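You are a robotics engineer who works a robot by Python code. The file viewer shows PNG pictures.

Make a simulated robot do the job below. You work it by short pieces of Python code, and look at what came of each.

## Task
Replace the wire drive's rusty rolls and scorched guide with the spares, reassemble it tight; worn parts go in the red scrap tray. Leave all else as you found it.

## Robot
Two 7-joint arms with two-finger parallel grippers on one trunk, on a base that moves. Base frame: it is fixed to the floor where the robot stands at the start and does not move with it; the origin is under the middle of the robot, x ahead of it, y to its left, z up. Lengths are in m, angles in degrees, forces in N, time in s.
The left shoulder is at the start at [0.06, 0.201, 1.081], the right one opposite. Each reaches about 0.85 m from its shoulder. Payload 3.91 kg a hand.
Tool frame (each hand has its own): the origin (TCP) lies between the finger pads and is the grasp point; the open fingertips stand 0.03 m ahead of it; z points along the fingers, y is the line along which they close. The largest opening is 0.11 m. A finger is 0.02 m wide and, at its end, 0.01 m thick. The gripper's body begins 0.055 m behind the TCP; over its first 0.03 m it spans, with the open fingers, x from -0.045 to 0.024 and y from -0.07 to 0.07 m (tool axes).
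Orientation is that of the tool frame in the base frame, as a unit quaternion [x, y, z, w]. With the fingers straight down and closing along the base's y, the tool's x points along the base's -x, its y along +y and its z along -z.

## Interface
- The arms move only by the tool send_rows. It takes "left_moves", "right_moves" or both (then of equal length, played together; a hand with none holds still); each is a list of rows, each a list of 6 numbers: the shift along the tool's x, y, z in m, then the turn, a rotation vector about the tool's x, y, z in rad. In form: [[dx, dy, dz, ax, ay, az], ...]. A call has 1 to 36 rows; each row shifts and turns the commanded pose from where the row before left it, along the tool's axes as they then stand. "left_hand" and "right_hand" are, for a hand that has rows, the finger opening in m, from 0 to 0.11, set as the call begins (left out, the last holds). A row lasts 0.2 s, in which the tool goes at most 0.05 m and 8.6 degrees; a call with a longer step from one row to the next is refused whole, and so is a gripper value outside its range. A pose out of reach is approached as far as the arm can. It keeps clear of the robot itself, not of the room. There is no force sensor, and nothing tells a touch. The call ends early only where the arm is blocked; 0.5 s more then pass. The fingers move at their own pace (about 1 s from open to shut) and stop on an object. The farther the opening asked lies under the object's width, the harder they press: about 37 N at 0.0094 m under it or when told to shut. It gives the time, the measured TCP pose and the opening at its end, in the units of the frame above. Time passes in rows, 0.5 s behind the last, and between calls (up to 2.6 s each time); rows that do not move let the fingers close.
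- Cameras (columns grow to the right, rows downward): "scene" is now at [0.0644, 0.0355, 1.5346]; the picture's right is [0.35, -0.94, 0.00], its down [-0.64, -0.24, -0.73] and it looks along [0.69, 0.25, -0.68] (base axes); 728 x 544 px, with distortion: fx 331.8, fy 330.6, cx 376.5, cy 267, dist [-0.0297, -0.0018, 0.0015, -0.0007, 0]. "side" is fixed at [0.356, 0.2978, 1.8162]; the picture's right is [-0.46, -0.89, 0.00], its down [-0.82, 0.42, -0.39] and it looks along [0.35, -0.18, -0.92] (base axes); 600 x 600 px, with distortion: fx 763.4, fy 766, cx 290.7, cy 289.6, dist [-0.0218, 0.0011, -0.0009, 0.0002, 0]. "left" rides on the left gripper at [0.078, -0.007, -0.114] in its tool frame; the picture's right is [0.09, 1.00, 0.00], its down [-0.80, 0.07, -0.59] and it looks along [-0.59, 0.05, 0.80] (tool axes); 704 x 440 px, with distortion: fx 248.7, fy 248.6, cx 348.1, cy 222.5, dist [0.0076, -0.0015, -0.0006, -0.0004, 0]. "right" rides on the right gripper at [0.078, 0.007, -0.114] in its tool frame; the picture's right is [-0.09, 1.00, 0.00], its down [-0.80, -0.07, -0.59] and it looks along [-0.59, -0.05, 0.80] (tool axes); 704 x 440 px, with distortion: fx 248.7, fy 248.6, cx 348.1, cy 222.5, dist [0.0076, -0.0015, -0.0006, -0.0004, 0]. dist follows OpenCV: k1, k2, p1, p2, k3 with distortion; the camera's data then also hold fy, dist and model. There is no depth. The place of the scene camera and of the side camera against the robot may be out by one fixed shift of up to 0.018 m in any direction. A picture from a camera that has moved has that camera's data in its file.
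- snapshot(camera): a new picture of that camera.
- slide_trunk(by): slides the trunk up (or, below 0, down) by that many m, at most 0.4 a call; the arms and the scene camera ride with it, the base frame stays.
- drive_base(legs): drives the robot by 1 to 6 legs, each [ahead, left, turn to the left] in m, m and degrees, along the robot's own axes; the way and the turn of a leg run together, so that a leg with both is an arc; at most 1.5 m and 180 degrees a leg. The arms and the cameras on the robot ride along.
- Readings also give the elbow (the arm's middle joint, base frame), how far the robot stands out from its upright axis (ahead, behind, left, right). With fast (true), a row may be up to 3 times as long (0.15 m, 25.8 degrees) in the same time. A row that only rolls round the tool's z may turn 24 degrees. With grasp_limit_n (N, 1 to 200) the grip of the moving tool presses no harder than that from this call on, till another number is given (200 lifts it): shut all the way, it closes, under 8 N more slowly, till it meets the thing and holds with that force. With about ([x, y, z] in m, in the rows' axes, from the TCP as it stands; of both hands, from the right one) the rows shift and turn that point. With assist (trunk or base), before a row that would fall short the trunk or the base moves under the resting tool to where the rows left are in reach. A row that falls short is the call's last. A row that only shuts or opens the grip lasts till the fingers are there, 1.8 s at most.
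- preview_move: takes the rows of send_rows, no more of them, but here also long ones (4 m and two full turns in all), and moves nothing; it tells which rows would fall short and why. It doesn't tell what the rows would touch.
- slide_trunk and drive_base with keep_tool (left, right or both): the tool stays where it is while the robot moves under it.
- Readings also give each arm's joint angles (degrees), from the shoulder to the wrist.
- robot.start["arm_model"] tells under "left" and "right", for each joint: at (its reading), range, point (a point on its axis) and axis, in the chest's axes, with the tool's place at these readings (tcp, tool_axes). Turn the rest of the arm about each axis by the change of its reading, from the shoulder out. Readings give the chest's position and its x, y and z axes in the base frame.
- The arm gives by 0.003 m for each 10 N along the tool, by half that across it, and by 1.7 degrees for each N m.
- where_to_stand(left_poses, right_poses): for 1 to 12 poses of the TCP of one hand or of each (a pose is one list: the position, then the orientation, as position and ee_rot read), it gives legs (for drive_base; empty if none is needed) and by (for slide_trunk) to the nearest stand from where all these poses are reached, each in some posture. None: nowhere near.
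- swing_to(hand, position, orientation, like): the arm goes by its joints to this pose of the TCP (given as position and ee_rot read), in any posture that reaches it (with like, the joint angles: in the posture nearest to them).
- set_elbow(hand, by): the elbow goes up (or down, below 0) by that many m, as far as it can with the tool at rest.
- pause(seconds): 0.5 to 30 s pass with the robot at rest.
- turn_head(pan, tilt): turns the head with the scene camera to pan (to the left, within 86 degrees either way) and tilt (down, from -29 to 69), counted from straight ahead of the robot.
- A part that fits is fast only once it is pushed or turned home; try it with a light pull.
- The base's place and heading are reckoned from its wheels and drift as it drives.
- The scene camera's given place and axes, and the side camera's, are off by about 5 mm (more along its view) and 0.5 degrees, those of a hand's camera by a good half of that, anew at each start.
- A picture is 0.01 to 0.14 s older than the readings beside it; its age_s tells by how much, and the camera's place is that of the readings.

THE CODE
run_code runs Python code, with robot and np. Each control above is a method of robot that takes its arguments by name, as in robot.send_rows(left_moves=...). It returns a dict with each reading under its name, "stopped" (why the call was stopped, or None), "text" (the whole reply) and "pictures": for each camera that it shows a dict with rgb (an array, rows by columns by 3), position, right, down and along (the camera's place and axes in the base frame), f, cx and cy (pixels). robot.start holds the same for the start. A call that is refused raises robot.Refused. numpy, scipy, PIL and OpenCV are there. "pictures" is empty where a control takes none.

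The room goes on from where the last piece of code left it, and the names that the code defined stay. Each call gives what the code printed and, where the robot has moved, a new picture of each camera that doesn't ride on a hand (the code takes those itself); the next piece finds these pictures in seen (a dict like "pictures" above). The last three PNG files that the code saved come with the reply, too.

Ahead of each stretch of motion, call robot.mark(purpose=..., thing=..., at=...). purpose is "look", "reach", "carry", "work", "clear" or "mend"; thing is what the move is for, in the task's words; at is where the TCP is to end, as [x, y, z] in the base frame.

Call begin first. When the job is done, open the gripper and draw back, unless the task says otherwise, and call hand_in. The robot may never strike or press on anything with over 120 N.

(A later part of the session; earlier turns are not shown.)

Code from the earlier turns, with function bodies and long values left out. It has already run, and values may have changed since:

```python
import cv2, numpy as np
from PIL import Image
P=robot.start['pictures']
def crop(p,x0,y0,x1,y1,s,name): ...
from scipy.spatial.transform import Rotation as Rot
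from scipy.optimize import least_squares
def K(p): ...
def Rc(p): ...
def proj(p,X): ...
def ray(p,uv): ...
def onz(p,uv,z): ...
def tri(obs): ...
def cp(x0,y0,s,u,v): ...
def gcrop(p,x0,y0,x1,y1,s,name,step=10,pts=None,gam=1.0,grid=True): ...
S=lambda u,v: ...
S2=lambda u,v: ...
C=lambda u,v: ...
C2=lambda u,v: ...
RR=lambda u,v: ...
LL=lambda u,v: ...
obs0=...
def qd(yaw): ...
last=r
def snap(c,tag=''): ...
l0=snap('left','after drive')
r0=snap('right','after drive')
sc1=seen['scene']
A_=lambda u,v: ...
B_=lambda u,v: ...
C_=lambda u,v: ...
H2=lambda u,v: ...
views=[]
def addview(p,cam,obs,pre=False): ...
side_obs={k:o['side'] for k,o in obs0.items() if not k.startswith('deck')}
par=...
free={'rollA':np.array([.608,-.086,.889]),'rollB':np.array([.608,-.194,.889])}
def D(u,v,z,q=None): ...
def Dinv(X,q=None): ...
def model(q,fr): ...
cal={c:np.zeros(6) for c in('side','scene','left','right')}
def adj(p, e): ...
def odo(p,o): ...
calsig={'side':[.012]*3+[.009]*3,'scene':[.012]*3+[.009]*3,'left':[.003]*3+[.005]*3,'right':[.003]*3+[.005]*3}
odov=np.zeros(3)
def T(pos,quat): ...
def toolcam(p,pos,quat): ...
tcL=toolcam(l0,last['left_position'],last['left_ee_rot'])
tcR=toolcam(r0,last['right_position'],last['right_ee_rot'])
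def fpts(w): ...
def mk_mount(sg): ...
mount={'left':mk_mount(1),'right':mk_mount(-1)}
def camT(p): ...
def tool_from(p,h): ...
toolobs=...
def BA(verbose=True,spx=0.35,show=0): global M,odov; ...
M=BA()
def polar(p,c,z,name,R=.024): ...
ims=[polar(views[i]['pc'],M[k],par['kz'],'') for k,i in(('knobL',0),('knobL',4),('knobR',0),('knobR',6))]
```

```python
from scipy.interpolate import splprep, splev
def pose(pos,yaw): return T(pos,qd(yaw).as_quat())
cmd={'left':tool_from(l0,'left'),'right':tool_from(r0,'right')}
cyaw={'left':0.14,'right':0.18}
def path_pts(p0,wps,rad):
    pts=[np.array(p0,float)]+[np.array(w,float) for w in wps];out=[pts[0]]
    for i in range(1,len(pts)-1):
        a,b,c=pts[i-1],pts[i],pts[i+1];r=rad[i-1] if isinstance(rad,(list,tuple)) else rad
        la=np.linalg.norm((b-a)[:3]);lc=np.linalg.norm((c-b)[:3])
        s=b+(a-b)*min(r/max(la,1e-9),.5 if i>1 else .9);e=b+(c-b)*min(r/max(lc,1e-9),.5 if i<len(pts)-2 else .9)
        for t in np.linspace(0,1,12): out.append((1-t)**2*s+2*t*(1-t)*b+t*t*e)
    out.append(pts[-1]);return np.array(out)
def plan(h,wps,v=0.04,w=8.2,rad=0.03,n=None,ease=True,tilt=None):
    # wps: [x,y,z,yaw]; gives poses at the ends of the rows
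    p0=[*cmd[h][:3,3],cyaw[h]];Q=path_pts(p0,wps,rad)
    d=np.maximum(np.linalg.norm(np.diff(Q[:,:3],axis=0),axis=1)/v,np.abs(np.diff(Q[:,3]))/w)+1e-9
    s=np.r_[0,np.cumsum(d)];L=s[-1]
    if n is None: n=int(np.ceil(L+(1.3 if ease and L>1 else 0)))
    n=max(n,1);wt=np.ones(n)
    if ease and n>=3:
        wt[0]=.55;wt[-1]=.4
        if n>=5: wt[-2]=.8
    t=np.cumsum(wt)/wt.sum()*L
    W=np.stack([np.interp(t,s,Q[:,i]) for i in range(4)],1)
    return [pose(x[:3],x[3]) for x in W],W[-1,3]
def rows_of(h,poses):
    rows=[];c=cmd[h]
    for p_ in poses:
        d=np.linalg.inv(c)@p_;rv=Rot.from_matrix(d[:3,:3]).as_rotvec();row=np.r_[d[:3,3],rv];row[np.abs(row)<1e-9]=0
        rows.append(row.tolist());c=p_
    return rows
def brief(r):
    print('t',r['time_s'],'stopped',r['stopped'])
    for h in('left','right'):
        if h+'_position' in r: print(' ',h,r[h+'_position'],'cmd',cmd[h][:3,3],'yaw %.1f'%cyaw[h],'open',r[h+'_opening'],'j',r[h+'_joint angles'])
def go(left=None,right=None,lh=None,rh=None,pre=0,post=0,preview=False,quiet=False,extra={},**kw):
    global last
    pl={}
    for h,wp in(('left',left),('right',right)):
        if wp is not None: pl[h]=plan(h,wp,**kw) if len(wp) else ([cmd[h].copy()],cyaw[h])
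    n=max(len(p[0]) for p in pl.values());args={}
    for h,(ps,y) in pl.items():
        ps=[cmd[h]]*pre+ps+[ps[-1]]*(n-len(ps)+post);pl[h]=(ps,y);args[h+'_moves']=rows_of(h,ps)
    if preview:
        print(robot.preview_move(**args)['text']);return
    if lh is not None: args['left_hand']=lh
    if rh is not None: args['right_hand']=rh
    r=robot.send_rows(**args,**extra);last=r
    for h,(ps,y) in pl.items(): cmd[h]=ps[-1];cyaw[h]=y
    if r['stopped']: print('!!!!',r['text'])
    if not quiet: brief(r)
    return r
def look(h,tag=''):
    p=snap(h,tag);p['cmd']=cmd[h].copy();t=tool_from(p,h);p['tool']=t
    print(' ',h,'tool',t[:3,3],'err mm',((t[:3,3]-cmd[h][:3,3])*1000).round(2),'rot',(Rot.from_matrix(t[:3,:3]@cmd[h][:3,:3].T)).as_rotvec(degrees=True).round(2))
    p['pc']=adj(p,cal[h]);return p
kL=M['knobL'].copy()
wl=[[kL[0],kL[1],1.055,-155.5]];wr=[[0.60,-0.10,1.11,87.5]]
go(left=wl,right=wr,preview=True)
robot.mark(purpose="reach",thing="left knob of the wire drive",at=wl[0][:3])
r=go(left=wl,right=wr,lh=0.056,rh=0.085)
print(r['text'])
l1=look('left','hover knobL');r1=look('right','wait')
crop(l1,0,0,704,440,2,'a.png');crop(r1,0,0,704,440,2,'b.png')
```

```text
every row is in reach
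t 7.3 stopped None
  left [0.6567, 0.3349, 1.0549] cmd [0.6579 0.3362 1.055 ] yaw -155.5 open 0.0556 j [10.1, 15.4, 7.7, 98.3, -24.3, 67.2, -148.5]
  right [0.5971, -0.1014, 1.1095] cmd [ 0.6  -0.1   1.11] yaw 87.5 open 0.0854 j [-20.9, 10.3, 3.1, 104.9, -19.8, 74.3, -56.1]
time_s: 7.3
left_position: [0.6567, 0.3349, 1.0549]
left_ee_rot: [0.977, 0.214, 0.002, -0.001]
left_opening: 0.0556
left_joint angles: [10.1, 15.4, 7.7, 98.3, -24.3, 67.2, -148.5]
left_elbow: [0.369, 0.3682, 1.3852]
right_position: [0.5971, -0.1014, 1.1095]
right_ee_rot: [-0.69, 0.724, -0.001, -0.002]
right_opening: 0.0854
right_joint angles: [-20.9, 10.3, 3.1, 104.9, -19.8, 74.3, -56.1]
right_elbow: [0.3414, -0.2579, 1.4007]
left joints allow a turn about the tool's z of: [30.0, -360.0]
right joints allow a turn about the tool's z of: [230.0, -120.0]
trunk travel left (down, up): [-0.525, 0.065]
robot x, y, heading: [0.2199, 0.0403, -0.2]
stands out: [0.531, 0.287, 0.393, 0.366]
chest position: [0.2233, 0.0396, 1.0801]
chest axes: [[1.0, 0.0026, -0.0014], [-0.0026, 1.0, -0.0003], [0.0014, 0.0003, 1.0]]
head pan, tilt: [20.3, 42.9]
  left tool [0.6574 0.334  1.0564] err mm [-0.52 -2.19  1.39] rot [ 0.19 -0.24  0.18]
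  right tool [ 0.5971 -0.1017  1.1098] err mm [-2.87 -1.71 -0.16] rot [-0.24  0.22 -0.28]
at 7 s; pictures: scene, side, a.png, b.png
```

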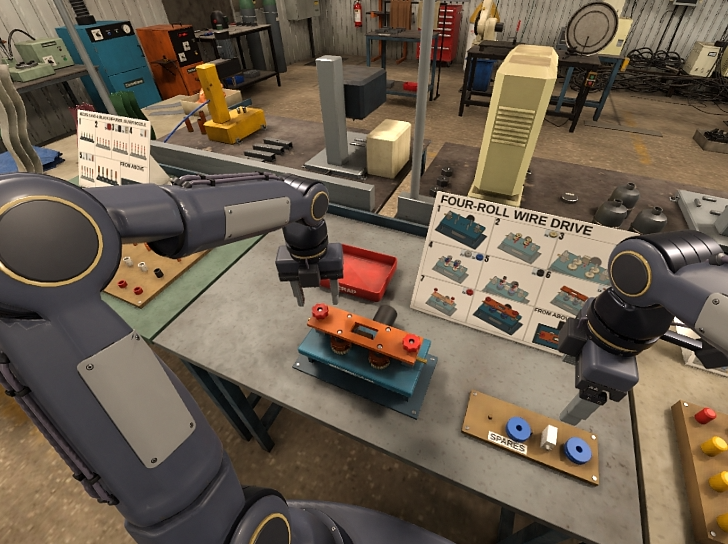

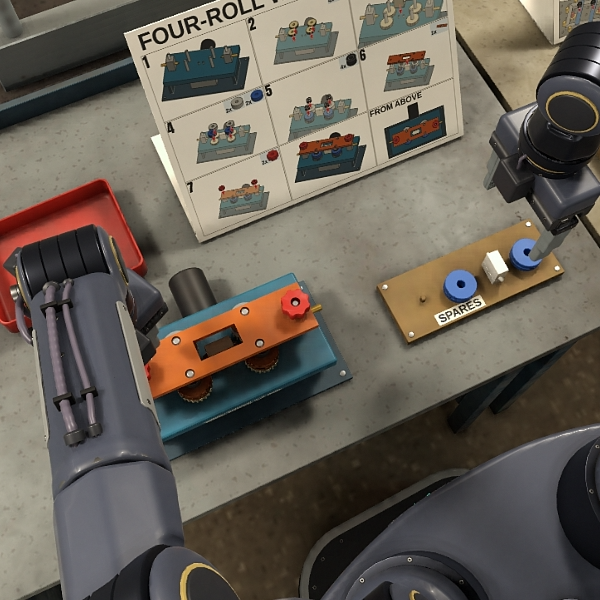

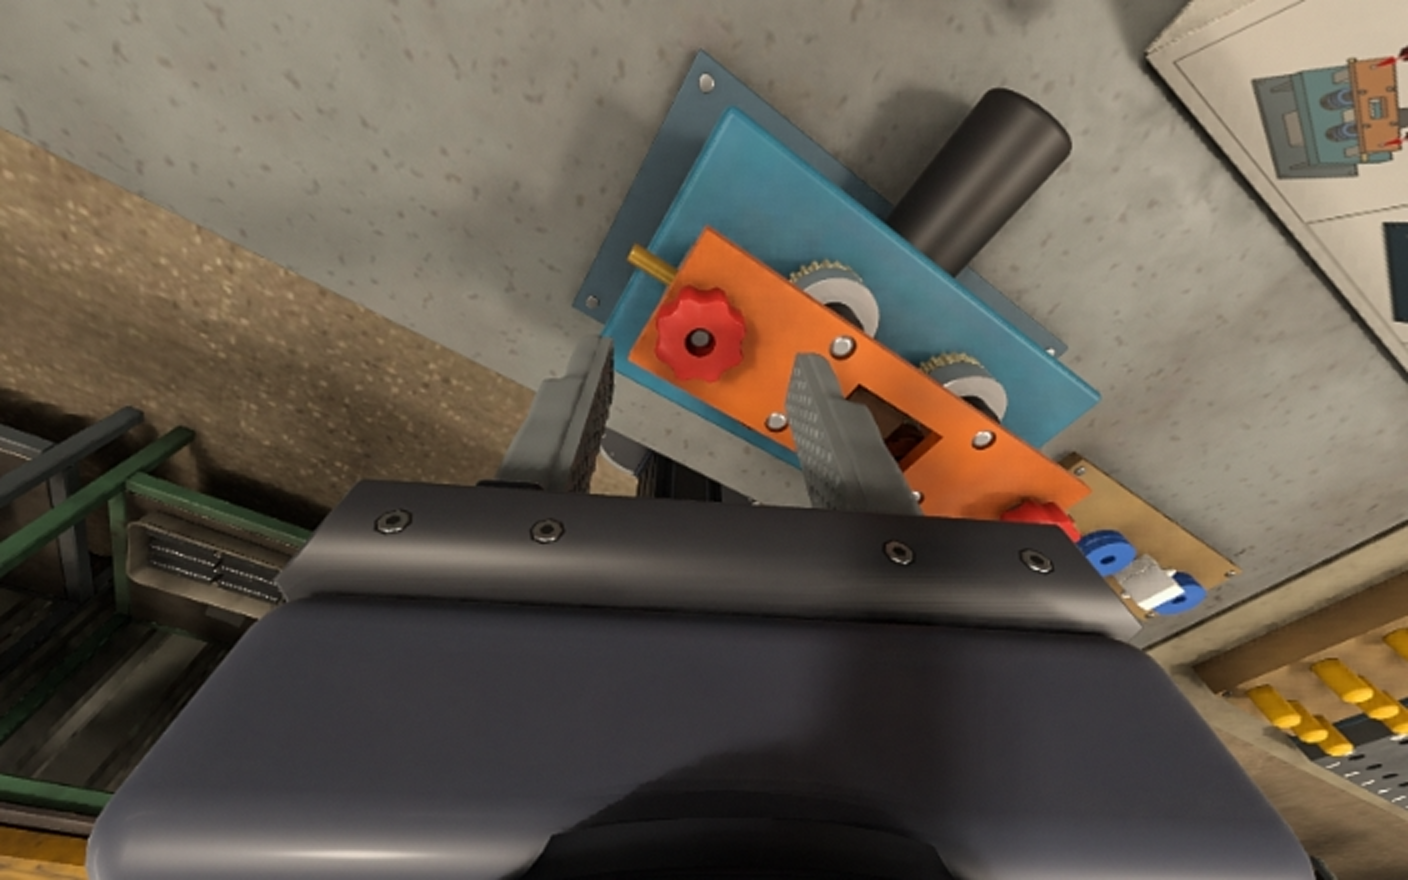

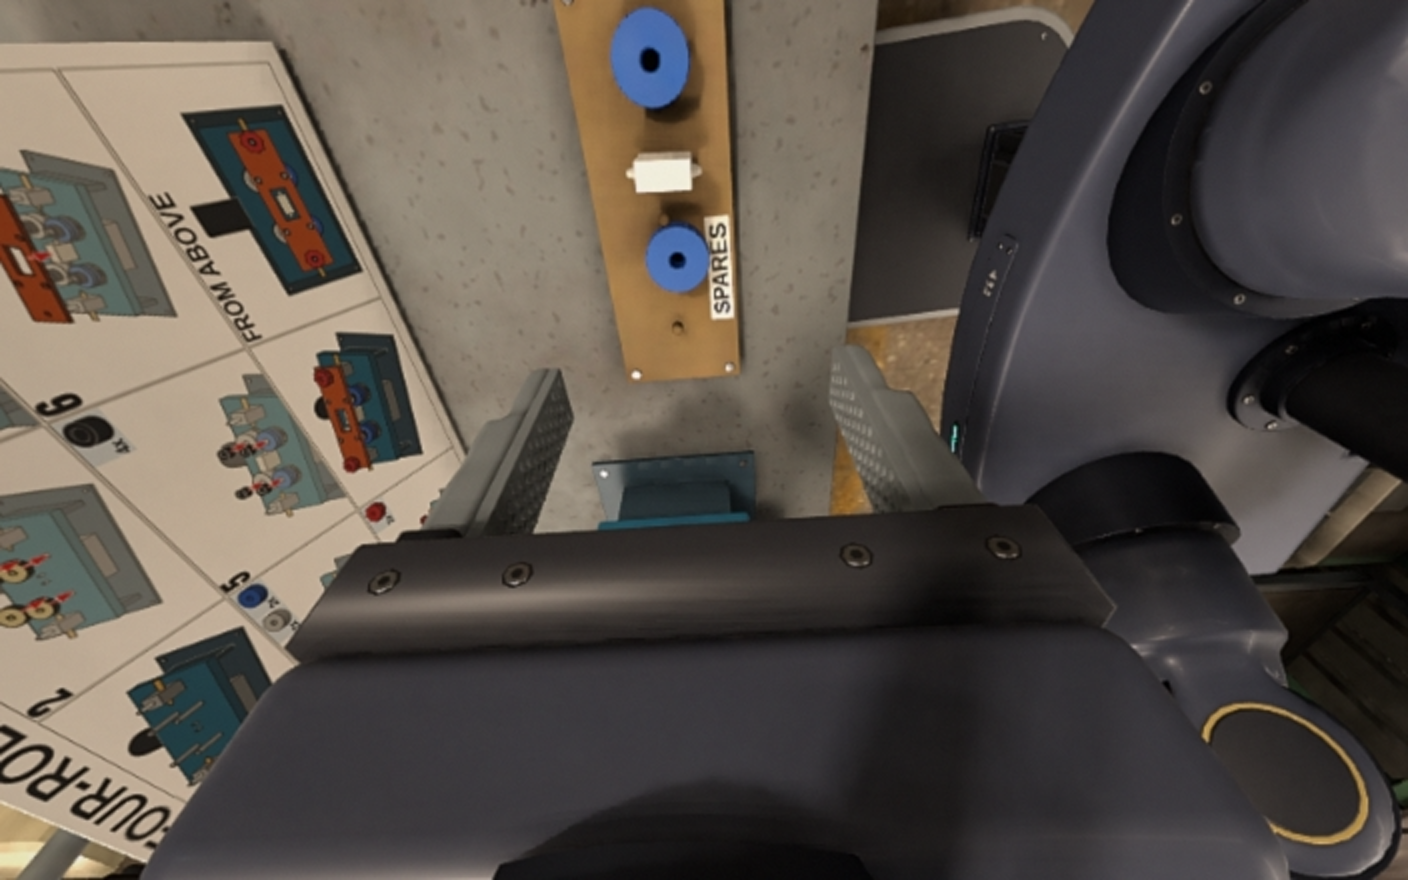

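```python
sc2=seen['scene']
crop(sc2,405,185,625,365,6,'a.png')
gcrop(l1,280,15,560,260,5,'b.png',pts=proj(l1['pc'],list(M.values())))
gcrop(r1,270,0,390,250,5,'c.png',pts=proj(r1['pc'],list(M.values())))
```

```text
at 7 s; pictures: a.png, b.png, c.png
```

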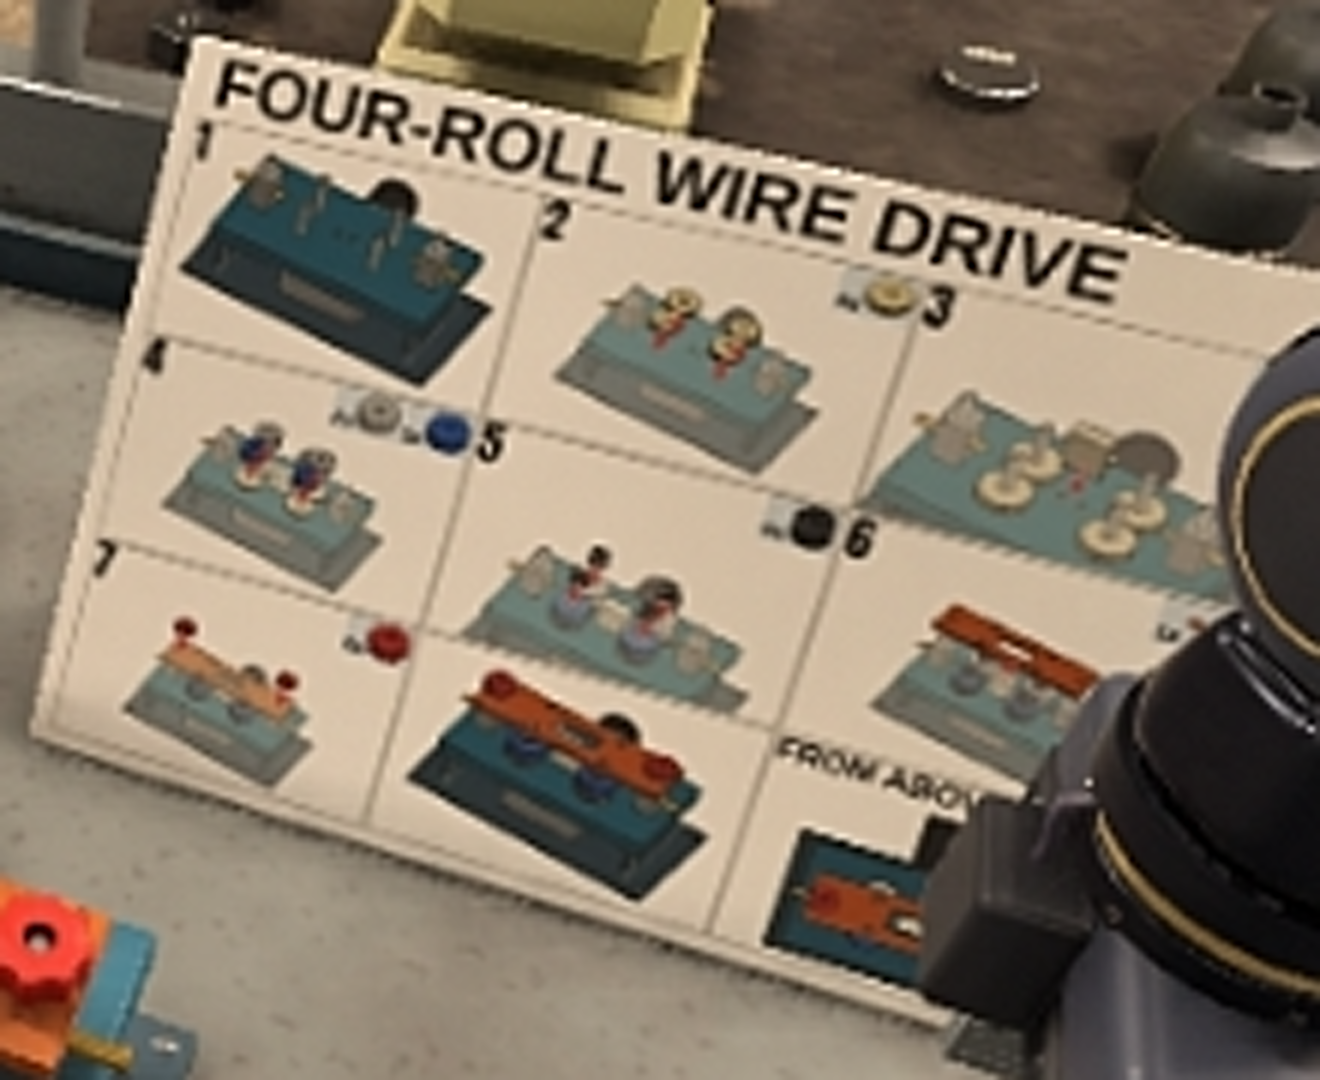

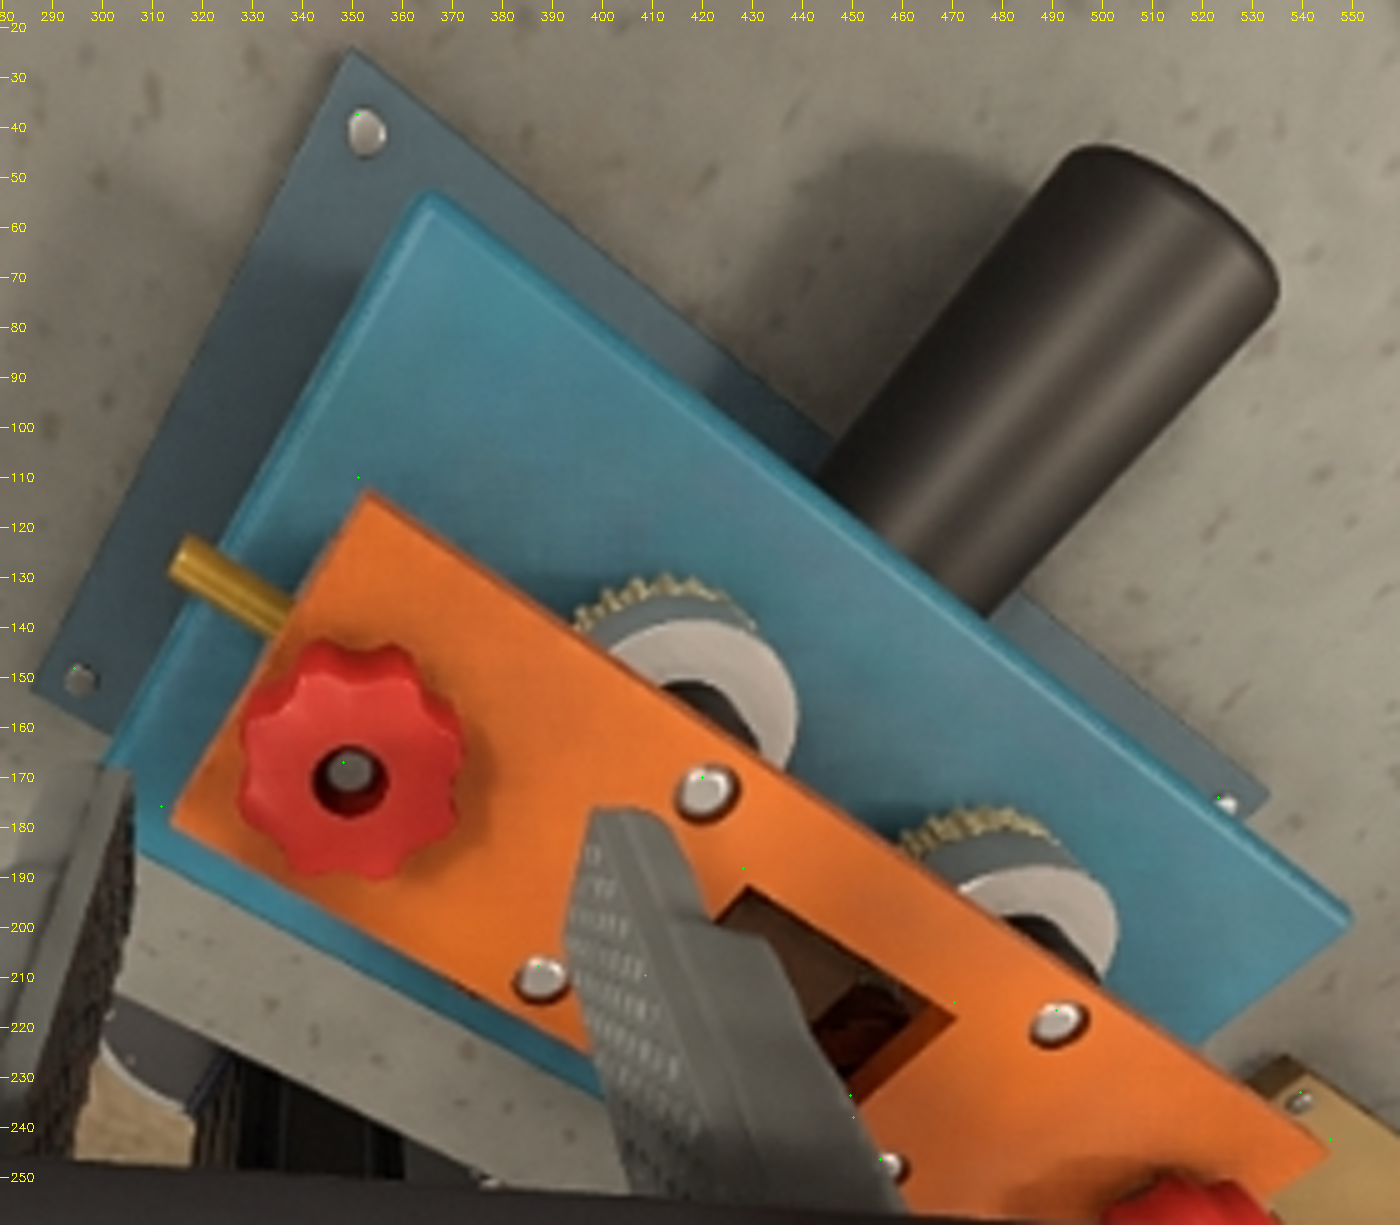

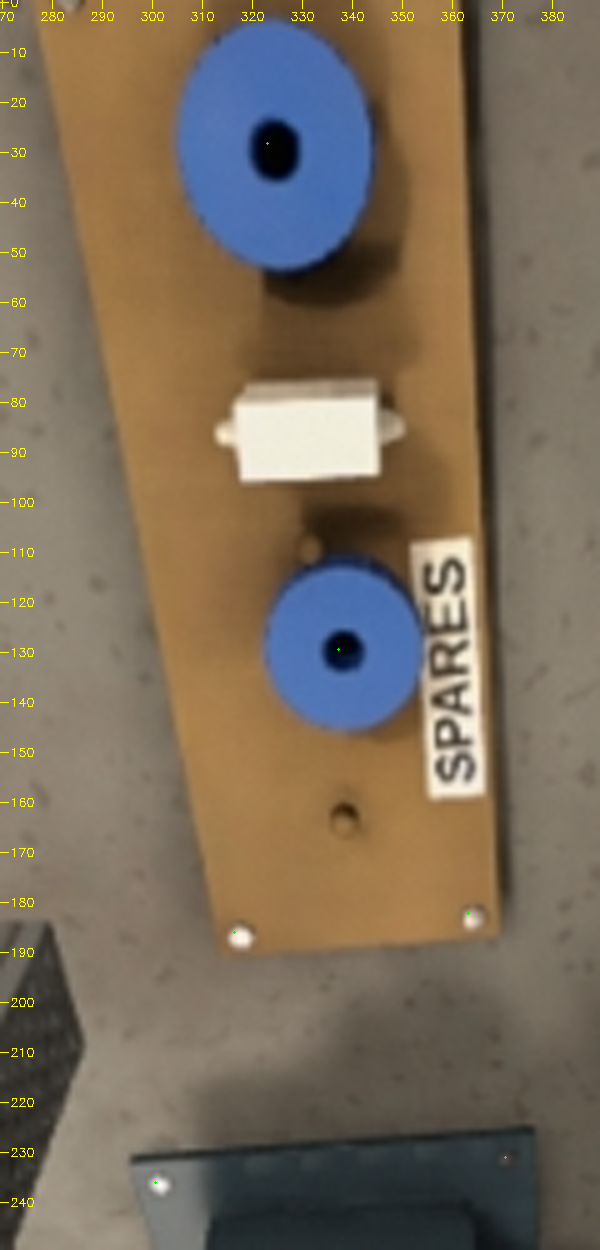

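```python
A_=lambda u,v:cp(280,15,5,u,v); B_=lambda u,v:cp(270,0,5,u,v)
addview(l1,'left',dict(boltBL=A_(367,133),boltFL=A_(81,679),knobL=A_(351,781),pBL=A_(708,793),pFL=A_(543,980),pBR=A_(1059,1025),plBL=A_(368,491),plFL=A_(168,824),plBR=A_(1331,1154),wBL=A_(747,884),wBR=A_(957,1018),spBL=A_(1299,1101),rollA=H2(1107,558),spBR=H2(1231,573)))
addview(r1,'right',dict(rollB=B_(274,150),rollA=B_(343,651),spBL=B_(240,936),spFL=B_(473,918),boltBR=B_(160,1185),boltFR=B_(507,1159)))
M=BA()
print(M['knobL'],M['knobR'])
def vtool(v):
    return camT(v['pc'])@np.linalg.inv(camT(adj(mount[v['cam']],cal[v['cam']])))
t=vtool(views[7]);print(t[:3,3],(np.linalg.inv(t)@np.r_[M['knobL'],1]))
```

```text
0 side rms 0.31 e [ 0. -0.  0.] [-0. -0.  0.] {'boltBR': [-1.1, 0.9]}
1 scene rms 0.23 e [0.01 0.01 0.17] [ 0.02 -0.01  0.01] {}
2 left rms 0.13 e [ 0.01 -0.05  0.02] [0.02 0.01 0.  ] {}
3 right rms 0.20 e [-0.06  0.18 -0.37] [-0.11  0.05  0.03] {}
4 left rms 0.26 e [-0.75 -0.1   0.1 ] [-0.01 -0.07  0.05] {'plFL': [-0.9, 0.3]}
5 right rms 0.28 e [ 0.18 -0.41  0.02] [ 0.12 -0.03 -0.03] {'plFR': [1.4, 0.2]}
6 scene rms 0.21 e [-0.01 -0.01 -0.16] [-0.03  0.   -0.01] {}
7 left rms 0.30 e [-0.32 -0.35 -0.27] [ 0.06 -0.04 -0.06] {'plBL': [-0.3, 1.0]}
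8 right rms 0.16 e [-0.11 -0.01 -0.05] [ 0.   -0.02 -0.01] {}
{'cx': 0.6527, 'cy': 0.2373, 'yaw': -2.5134, 'bx': 0.0648, 'by': 0.135, 'bz': 0.8649, 'px': 0.0214, 'py': 0.0429, 'pz': 0.9815, 'ky': 0.0978, 'kz': 1.0014, 'lx': 0.0297, 'ly': 0.114, 'wx': 0.0127, 'wy': 0.0257, 'sx': 0.6179, 'sy': -0.1113, 'syaw': -2.4154, 'sbx': 0.0369, 'sby': 0.1121, 'sbz': 0.8707}
{'rollA': array([ 0.6124, -0.0874,  0.8852]), 'rollB': array([ 0.6102, -0.1916,  0.8863])}
{'side': (array([ 5. , -3.2,  8.9]), array([-0.03, -0.15,  0.19])), 'scene': (array([ 5. ,  1.3, 15.9]), array([-0.39, -0.37,  0.01])), 'left': (array([-2.4,  0.4,  4. ]), array([ 0.07,  0.23, -0.02])), 'right': (array([ 0.1, -3.6,  0.9]), array([-0.13, -0.01, -0.22]))} [ 0.0028 -0.0011  0.001 ]
left [[0.3, 0.2], [0.3, 0.3], [0.3, -0.1], [-0.1, 0.1]]
right [[0.3, 0.6], [0.2, -0.4], [-0.1, 0.0], [-0.4, -0.0]]
[0.657  0.335  1.0014] [0.6484 0.1397 1.0014]
[0.6577 0.3346 1.0563] [-0.0008 -0.0005  0.055   1.    ]
at 7 s; pictures: none, as the robot has not moved
```

```python
def here(h): return np.r_[cmd[h][:3,3],cyaw[h]]
def rel(h,dx=0,dy=0,dz=0,dyaw=0): return here(h)+[dx,dy,dz,dyaw]
def grip(h,w,n=1,**extra):
    global last
    r=robot.send_rows(**{h+'_moves':[[0]*6]*n,h+'_hand':w},**extra);last=r;brief(r);return r
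w=rel('left',-.0007,.0004,-.0408)
robot.mark(purpose="reach",thing="left knob of the wire drive",at=w[:3].tolist())
go(left=[w],v=.02)
l2=look('left','at knobL open')
grip('left',0.0)
l3=look('left','at knobL shut')
def two(ps,box,s,name,**kw):
    ims=[]
    for p_ in ps:
        k2=dict(kw)
        if 'X' in k2: k2['pts']=proj(p_['pc'],k2.pop('X'))
        gcrop(p_,*box,s,'/tmp/t.png',**k2);ims.append(np.array(Image.open('/tmp/t.png')))
    Image.fromarray(np.hstack(ims)).save(name)
two([l2,l3],(280,110,430,260),5,'a.png',X=list(M.values()))
crop(robot.snapshot(camera='scene')['pictures']['scene'],270,250,390,370,8,'b.png')
```

```text
t 8.5 stopped None
  left [0.656, 0.3346, 1.0146] cmd [0.6572 0.3366 1.0142] yaw -155.5 open 0.0556 j [11.4, 18.5, 6.7, 102.1, -26.0, 60.1, -147.4]
  right [0.5971, -0.1013, 1.1094] cmd [ 0.6  -0.1   1.11] yaw 87.5 open 0.0854 j [-20.9, 10.3, 3.1, 104.9, -19.8, 74.3, -56.1]
  left tool [0.6573 0.3351 1.0142] err mm [ 0.08 -1.51  0.01] rot [ 0.25 -0.1   0.31]
t 9.5 stopped None
  left [0.6562, 0.3346, 1.0149] cmd [0.6572 0.3366 1.0142] yaw -155.5 open 0.0312 j [11.4, 18.6, 6.7, 101.9, -25.9, 60.4, -147.5]
  right [0.5972, -0.1012, 1.1094] cmd [ 0.6  -0.1   1.11] yaw 87.5 open 0.0854 j [-20.9, 10.3, 3.1, 104.9, -19.8, 74.3, -56.1]
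  left tool [0.6579 0.3361 1.015 ] err mm [ 0.71 -0.49  0.8 ] rot [ 0.14 -0.01  0.19]
at 10 s; pictures: scene, side, t.png, a.png, b.png
```

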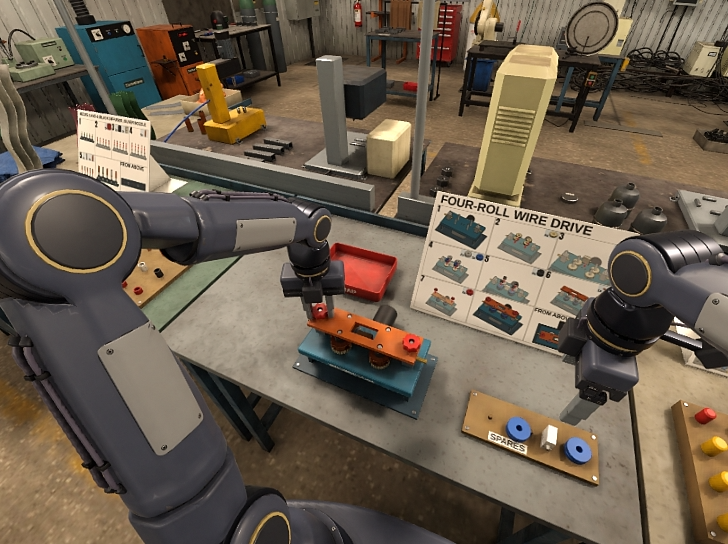

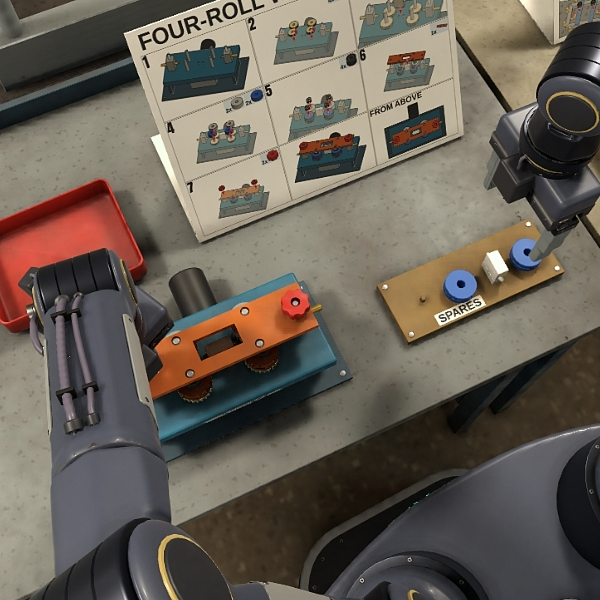

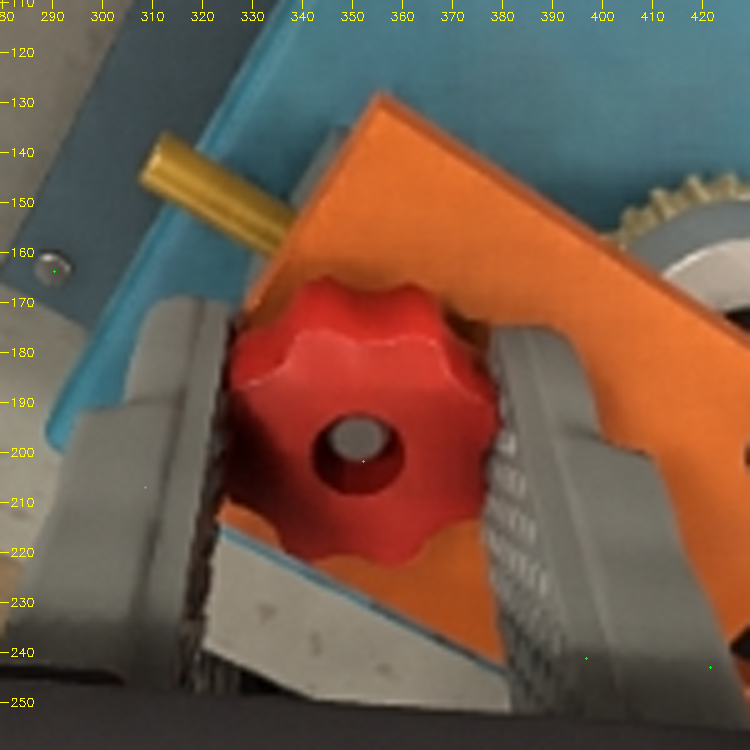

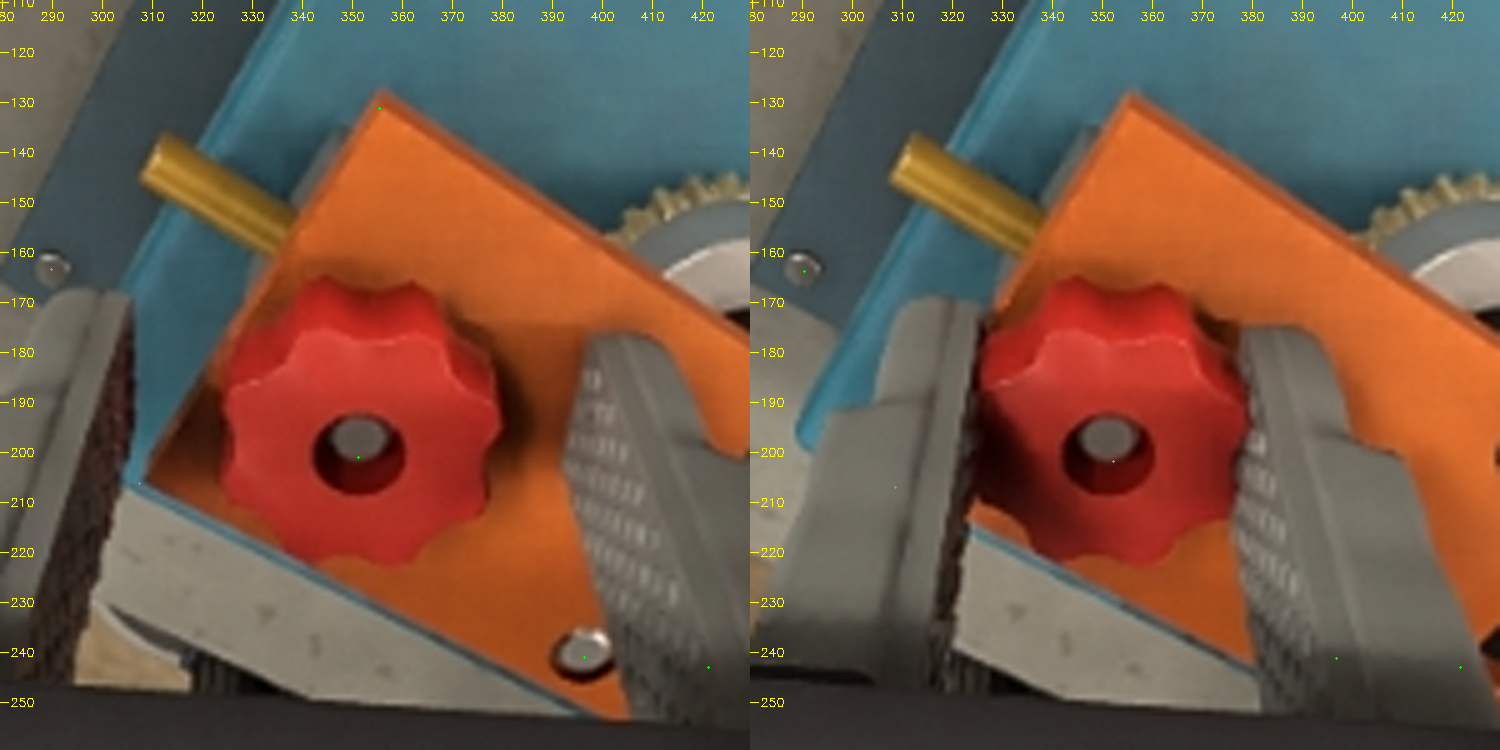

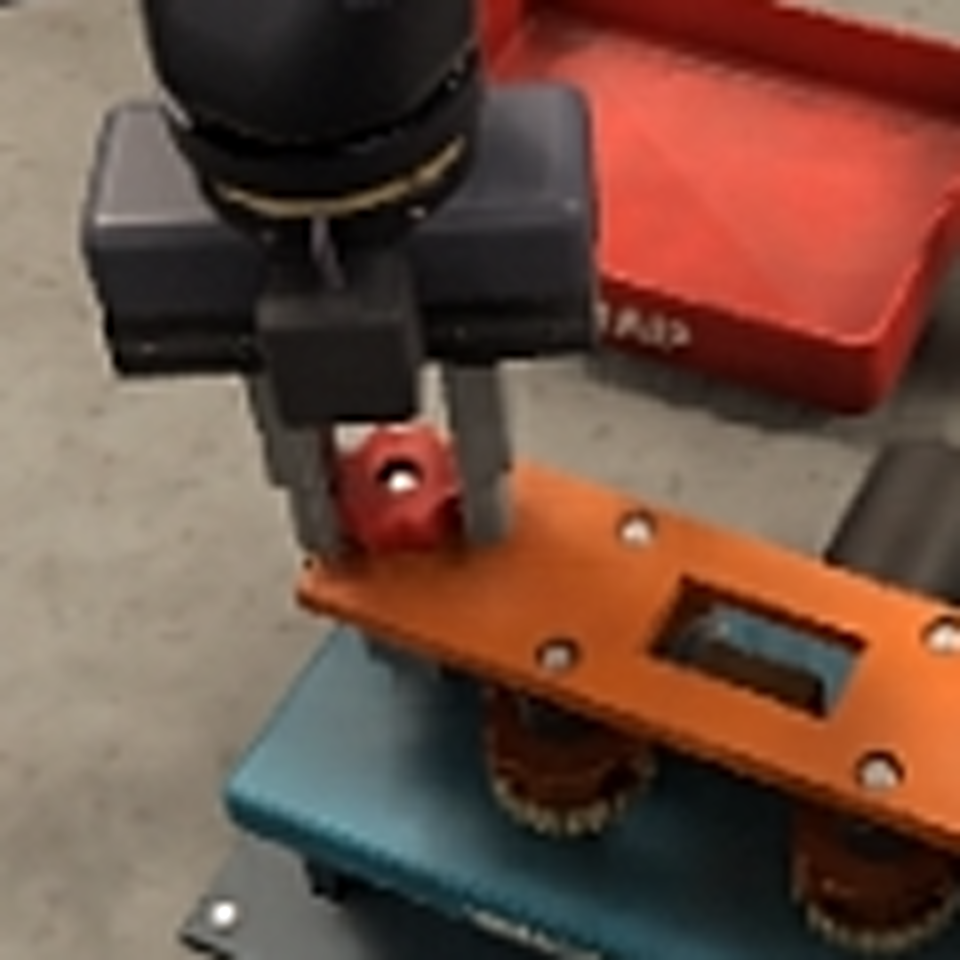

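```python
def two(ps,box,s,name,**kw):
    ims=[]
    for p_ in ps:
        k2=dict(kw)
        if 'X' in k2: k2['pts']=proj(p_['pc'],k2.pop('X'))
        ims.append(gcrop(p_,*box,s,None,**k2))
    Image.fromarray(np.hstack(ims)).save(name)
def gcrop(p,x0,y0,x1,y1,s,name,step=10,pts=None,gam=1.0,grid=True):
    im=p['rgb'] if isinstance(p,dict) else p
    c=cv2.resize(im[y0:y1,x0:x1],None,fx=s,fy=s,interpolation=cv2.INTER_CUBIC).copy()
    if gam!=1: c=(255*(c/255.)**gam).astype(np.uint8)
    if grid:
        for x in range((x0+step-1)//step*step,x1,step):
            u=int(round((x-x0+.5)*s-.5)); cv2.line(c,(u,0),(u,8),(255,255,0),1); cv2.putText(c,str(x),(u-12,20),0,0.4,(255,255,0),1)
        for y in range((y0+step-1)//step*step,y1,step):
            v=int(round((y-y0+.5)*s-.5)); cv2.line(c,(0,v),(8,v),(255,255,0),1); cv2.putText(c,str(y),(10,v+4),0,0.4,(255,255,0),1)
    if pts is not None:
        for q in pts:
            if np.all(np.abs(q)<5000): cv2.circle(c,(int(round((q[0]-x0+.5)*s-.5)),int(round((q[1]-y0+.5)*s-.5))),1,(0,255,0),-1)
    if name: Image.fromarray(c).save(name)
    return c
knobL_grasp=here('left').copy()
robot.mark(purpose="work",thing="left knob of the wire drive (unscrew)",at=here('left')[:3].tolist())
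go(left=[rel('left',dyaw=90)],w=14)
l4=look('left','knobL +90')
two([l3,l4],(280,110,430,260),5,'a.png',X=list(M.values()))
two([l3,l4],(335,185,368,215),20,'b.png',step=5)
```

```text
t 11.5 stopped None
  left [0.6568, 0.3351, 1.0153] cmd [0.6572 0.3366 1.0142] yaw -65.5 open 0.0303 j [0.5, 18.6, -6.9, 101.8, -20.9, 58.9, -62.0]
  right [0.5973, -0.1013, 1.1093] cmd [ 0.6  -0.1   1.11] yaw 87.5 open 0.0854 j [-20.9, 10.3, 3.1, 104.9, -19.8, 74.3, -56.1]
  left tool [0.6575 0.3361 1.0143] err mm [ 0.31 -0.43  0.11] rot [ 0.19  0.09 -0.06]
at 11 s; pictures: scene, side, a.png, b.png
```

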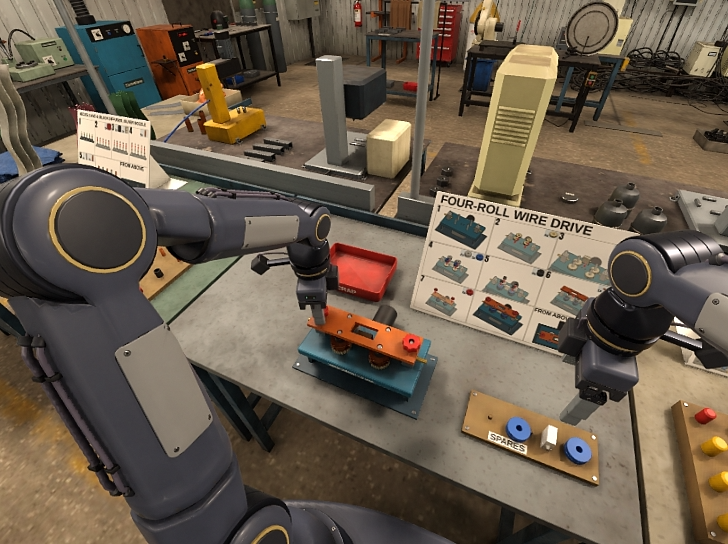

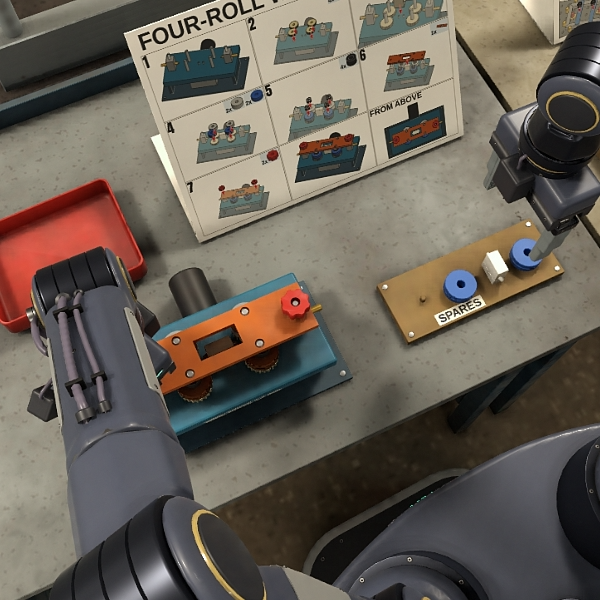

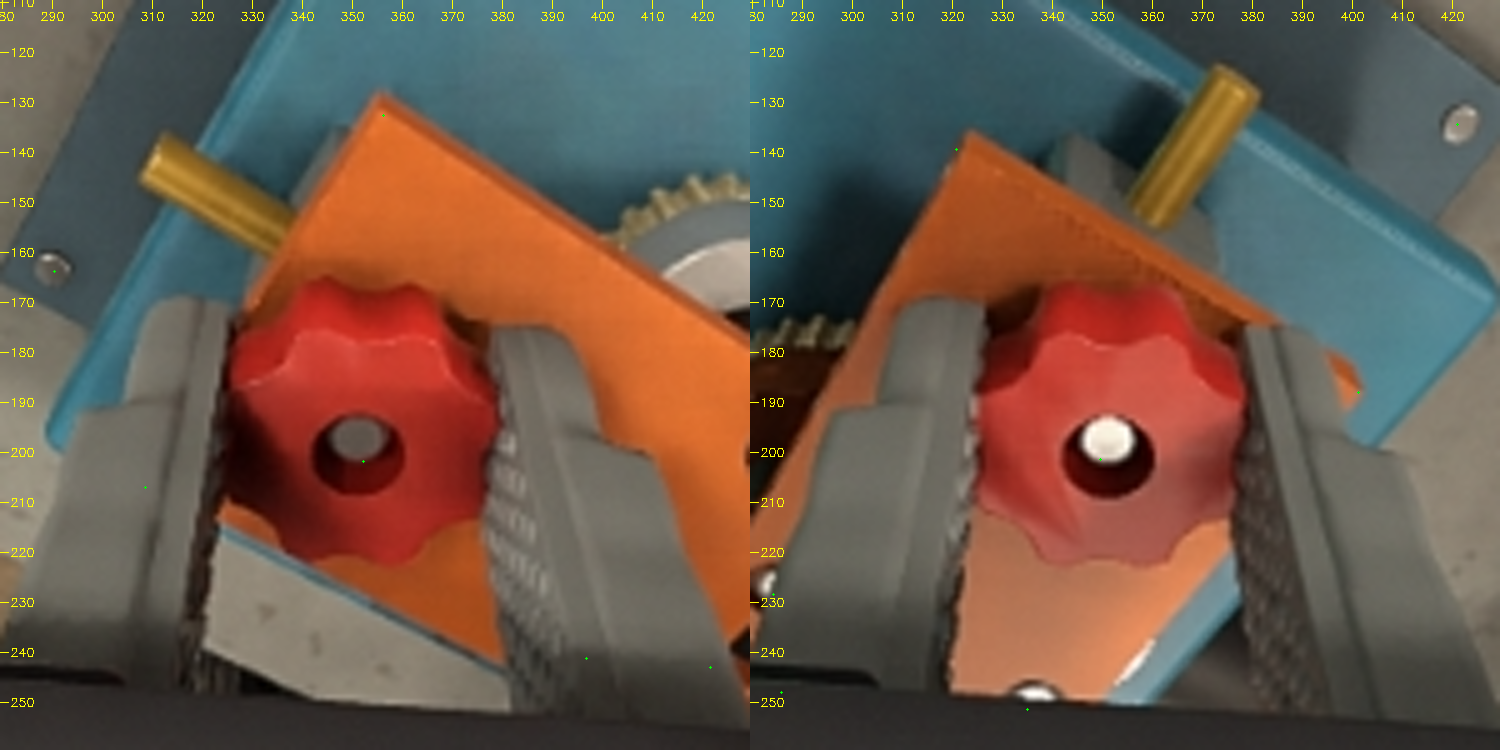

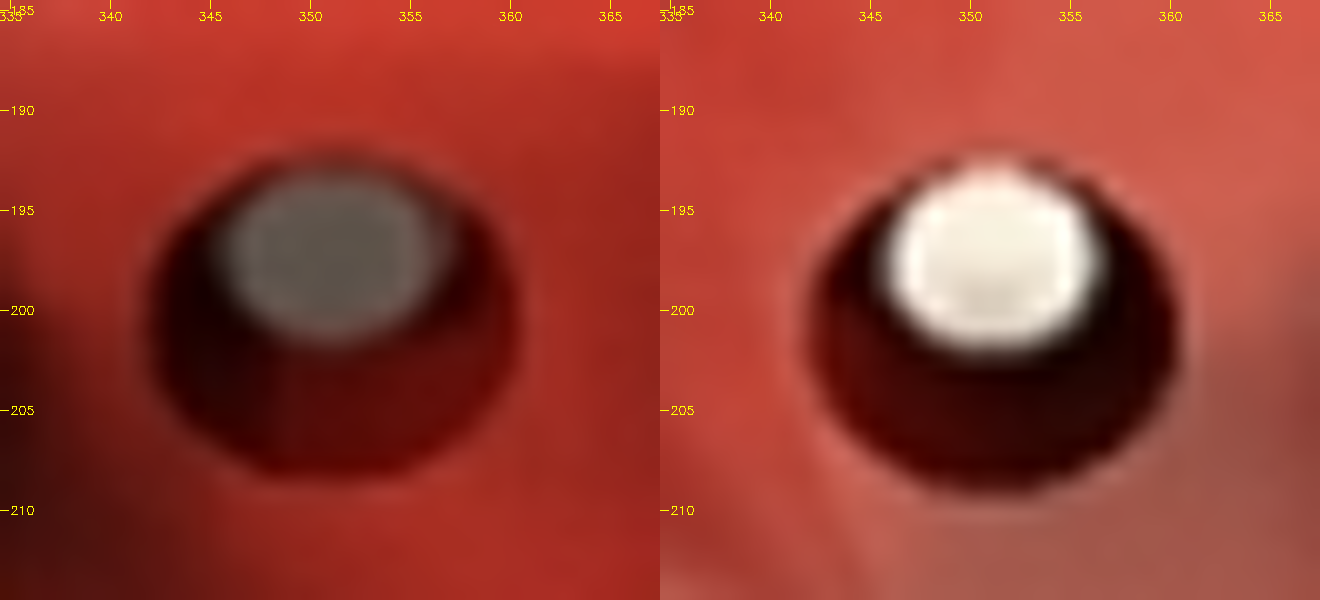

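```python
def screw(h,ang,dz=0.0,w=18,**kw):
    # roll about the tool's axis, with the rise spread over a few slower rows
    global last
    sg=np.sign(ang);rows=[];rest=abs(ang)
    k=2 if dz else 0
    a0=min(8.0,rest/max(k,1))
    for i in range(k): rows.append([0,0,-dz/k,0,0,-sg*np.radians(a0)]);rest-=a0
    if rest>1e-6:
        n=int(np.ceil(rest/w+.5));wt=np.ones(n)
        if n>1: wt[-1]=.5
        if n>2 and not k: wt[0]=.6
        for a in wt/wt.sum()*rest: rows.append([0,0,0,0,0,-sg*np.radians(a)])
    r=robot.send_rows(**{h+'_moves':rows},**kw);last=r
    cyaw[h]+=ang;cmd[h]=pose(cmd[h][:3,3]+[0,0,dz],cyaw[h])
    if r['stopped']: print('!!!!',r['text'])
    brief(r);return r
screw('left',112.5,dz=0.002)
l5=look('left','knobL +202')
two([l4,l5],(280,110,430,260),5,'a.png',X=list(M.values()))
two([l4,l5],(335,185,368,215),20,'b.png',step=5)
```

```text
t 13.5 stopped None
  left [0.6568, 0.3354, 1.0157] cmd [0.6572 0.3366 1.0162] yaw 47.0 open 0.0303 j [-14.4, 19.9, -25.6, 101.8, -13.4, 57.2, 44.4]
  right [0.5973, -0.1012, 1.1094] cmd [ 0.6  -0.1   1.11] yaw 87.5 open 0.0854 j [-20.9, 10.2, 3.1, 104.9, -19.8, 74.3, -56.1]
  left tool [0.657  0.3357 1.0162] err mm [-0.26 -0.91  0.04] rot [-0.09 -0.17  0.04]
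at 13 s; pictures: scene, side, a.png, b.png
```

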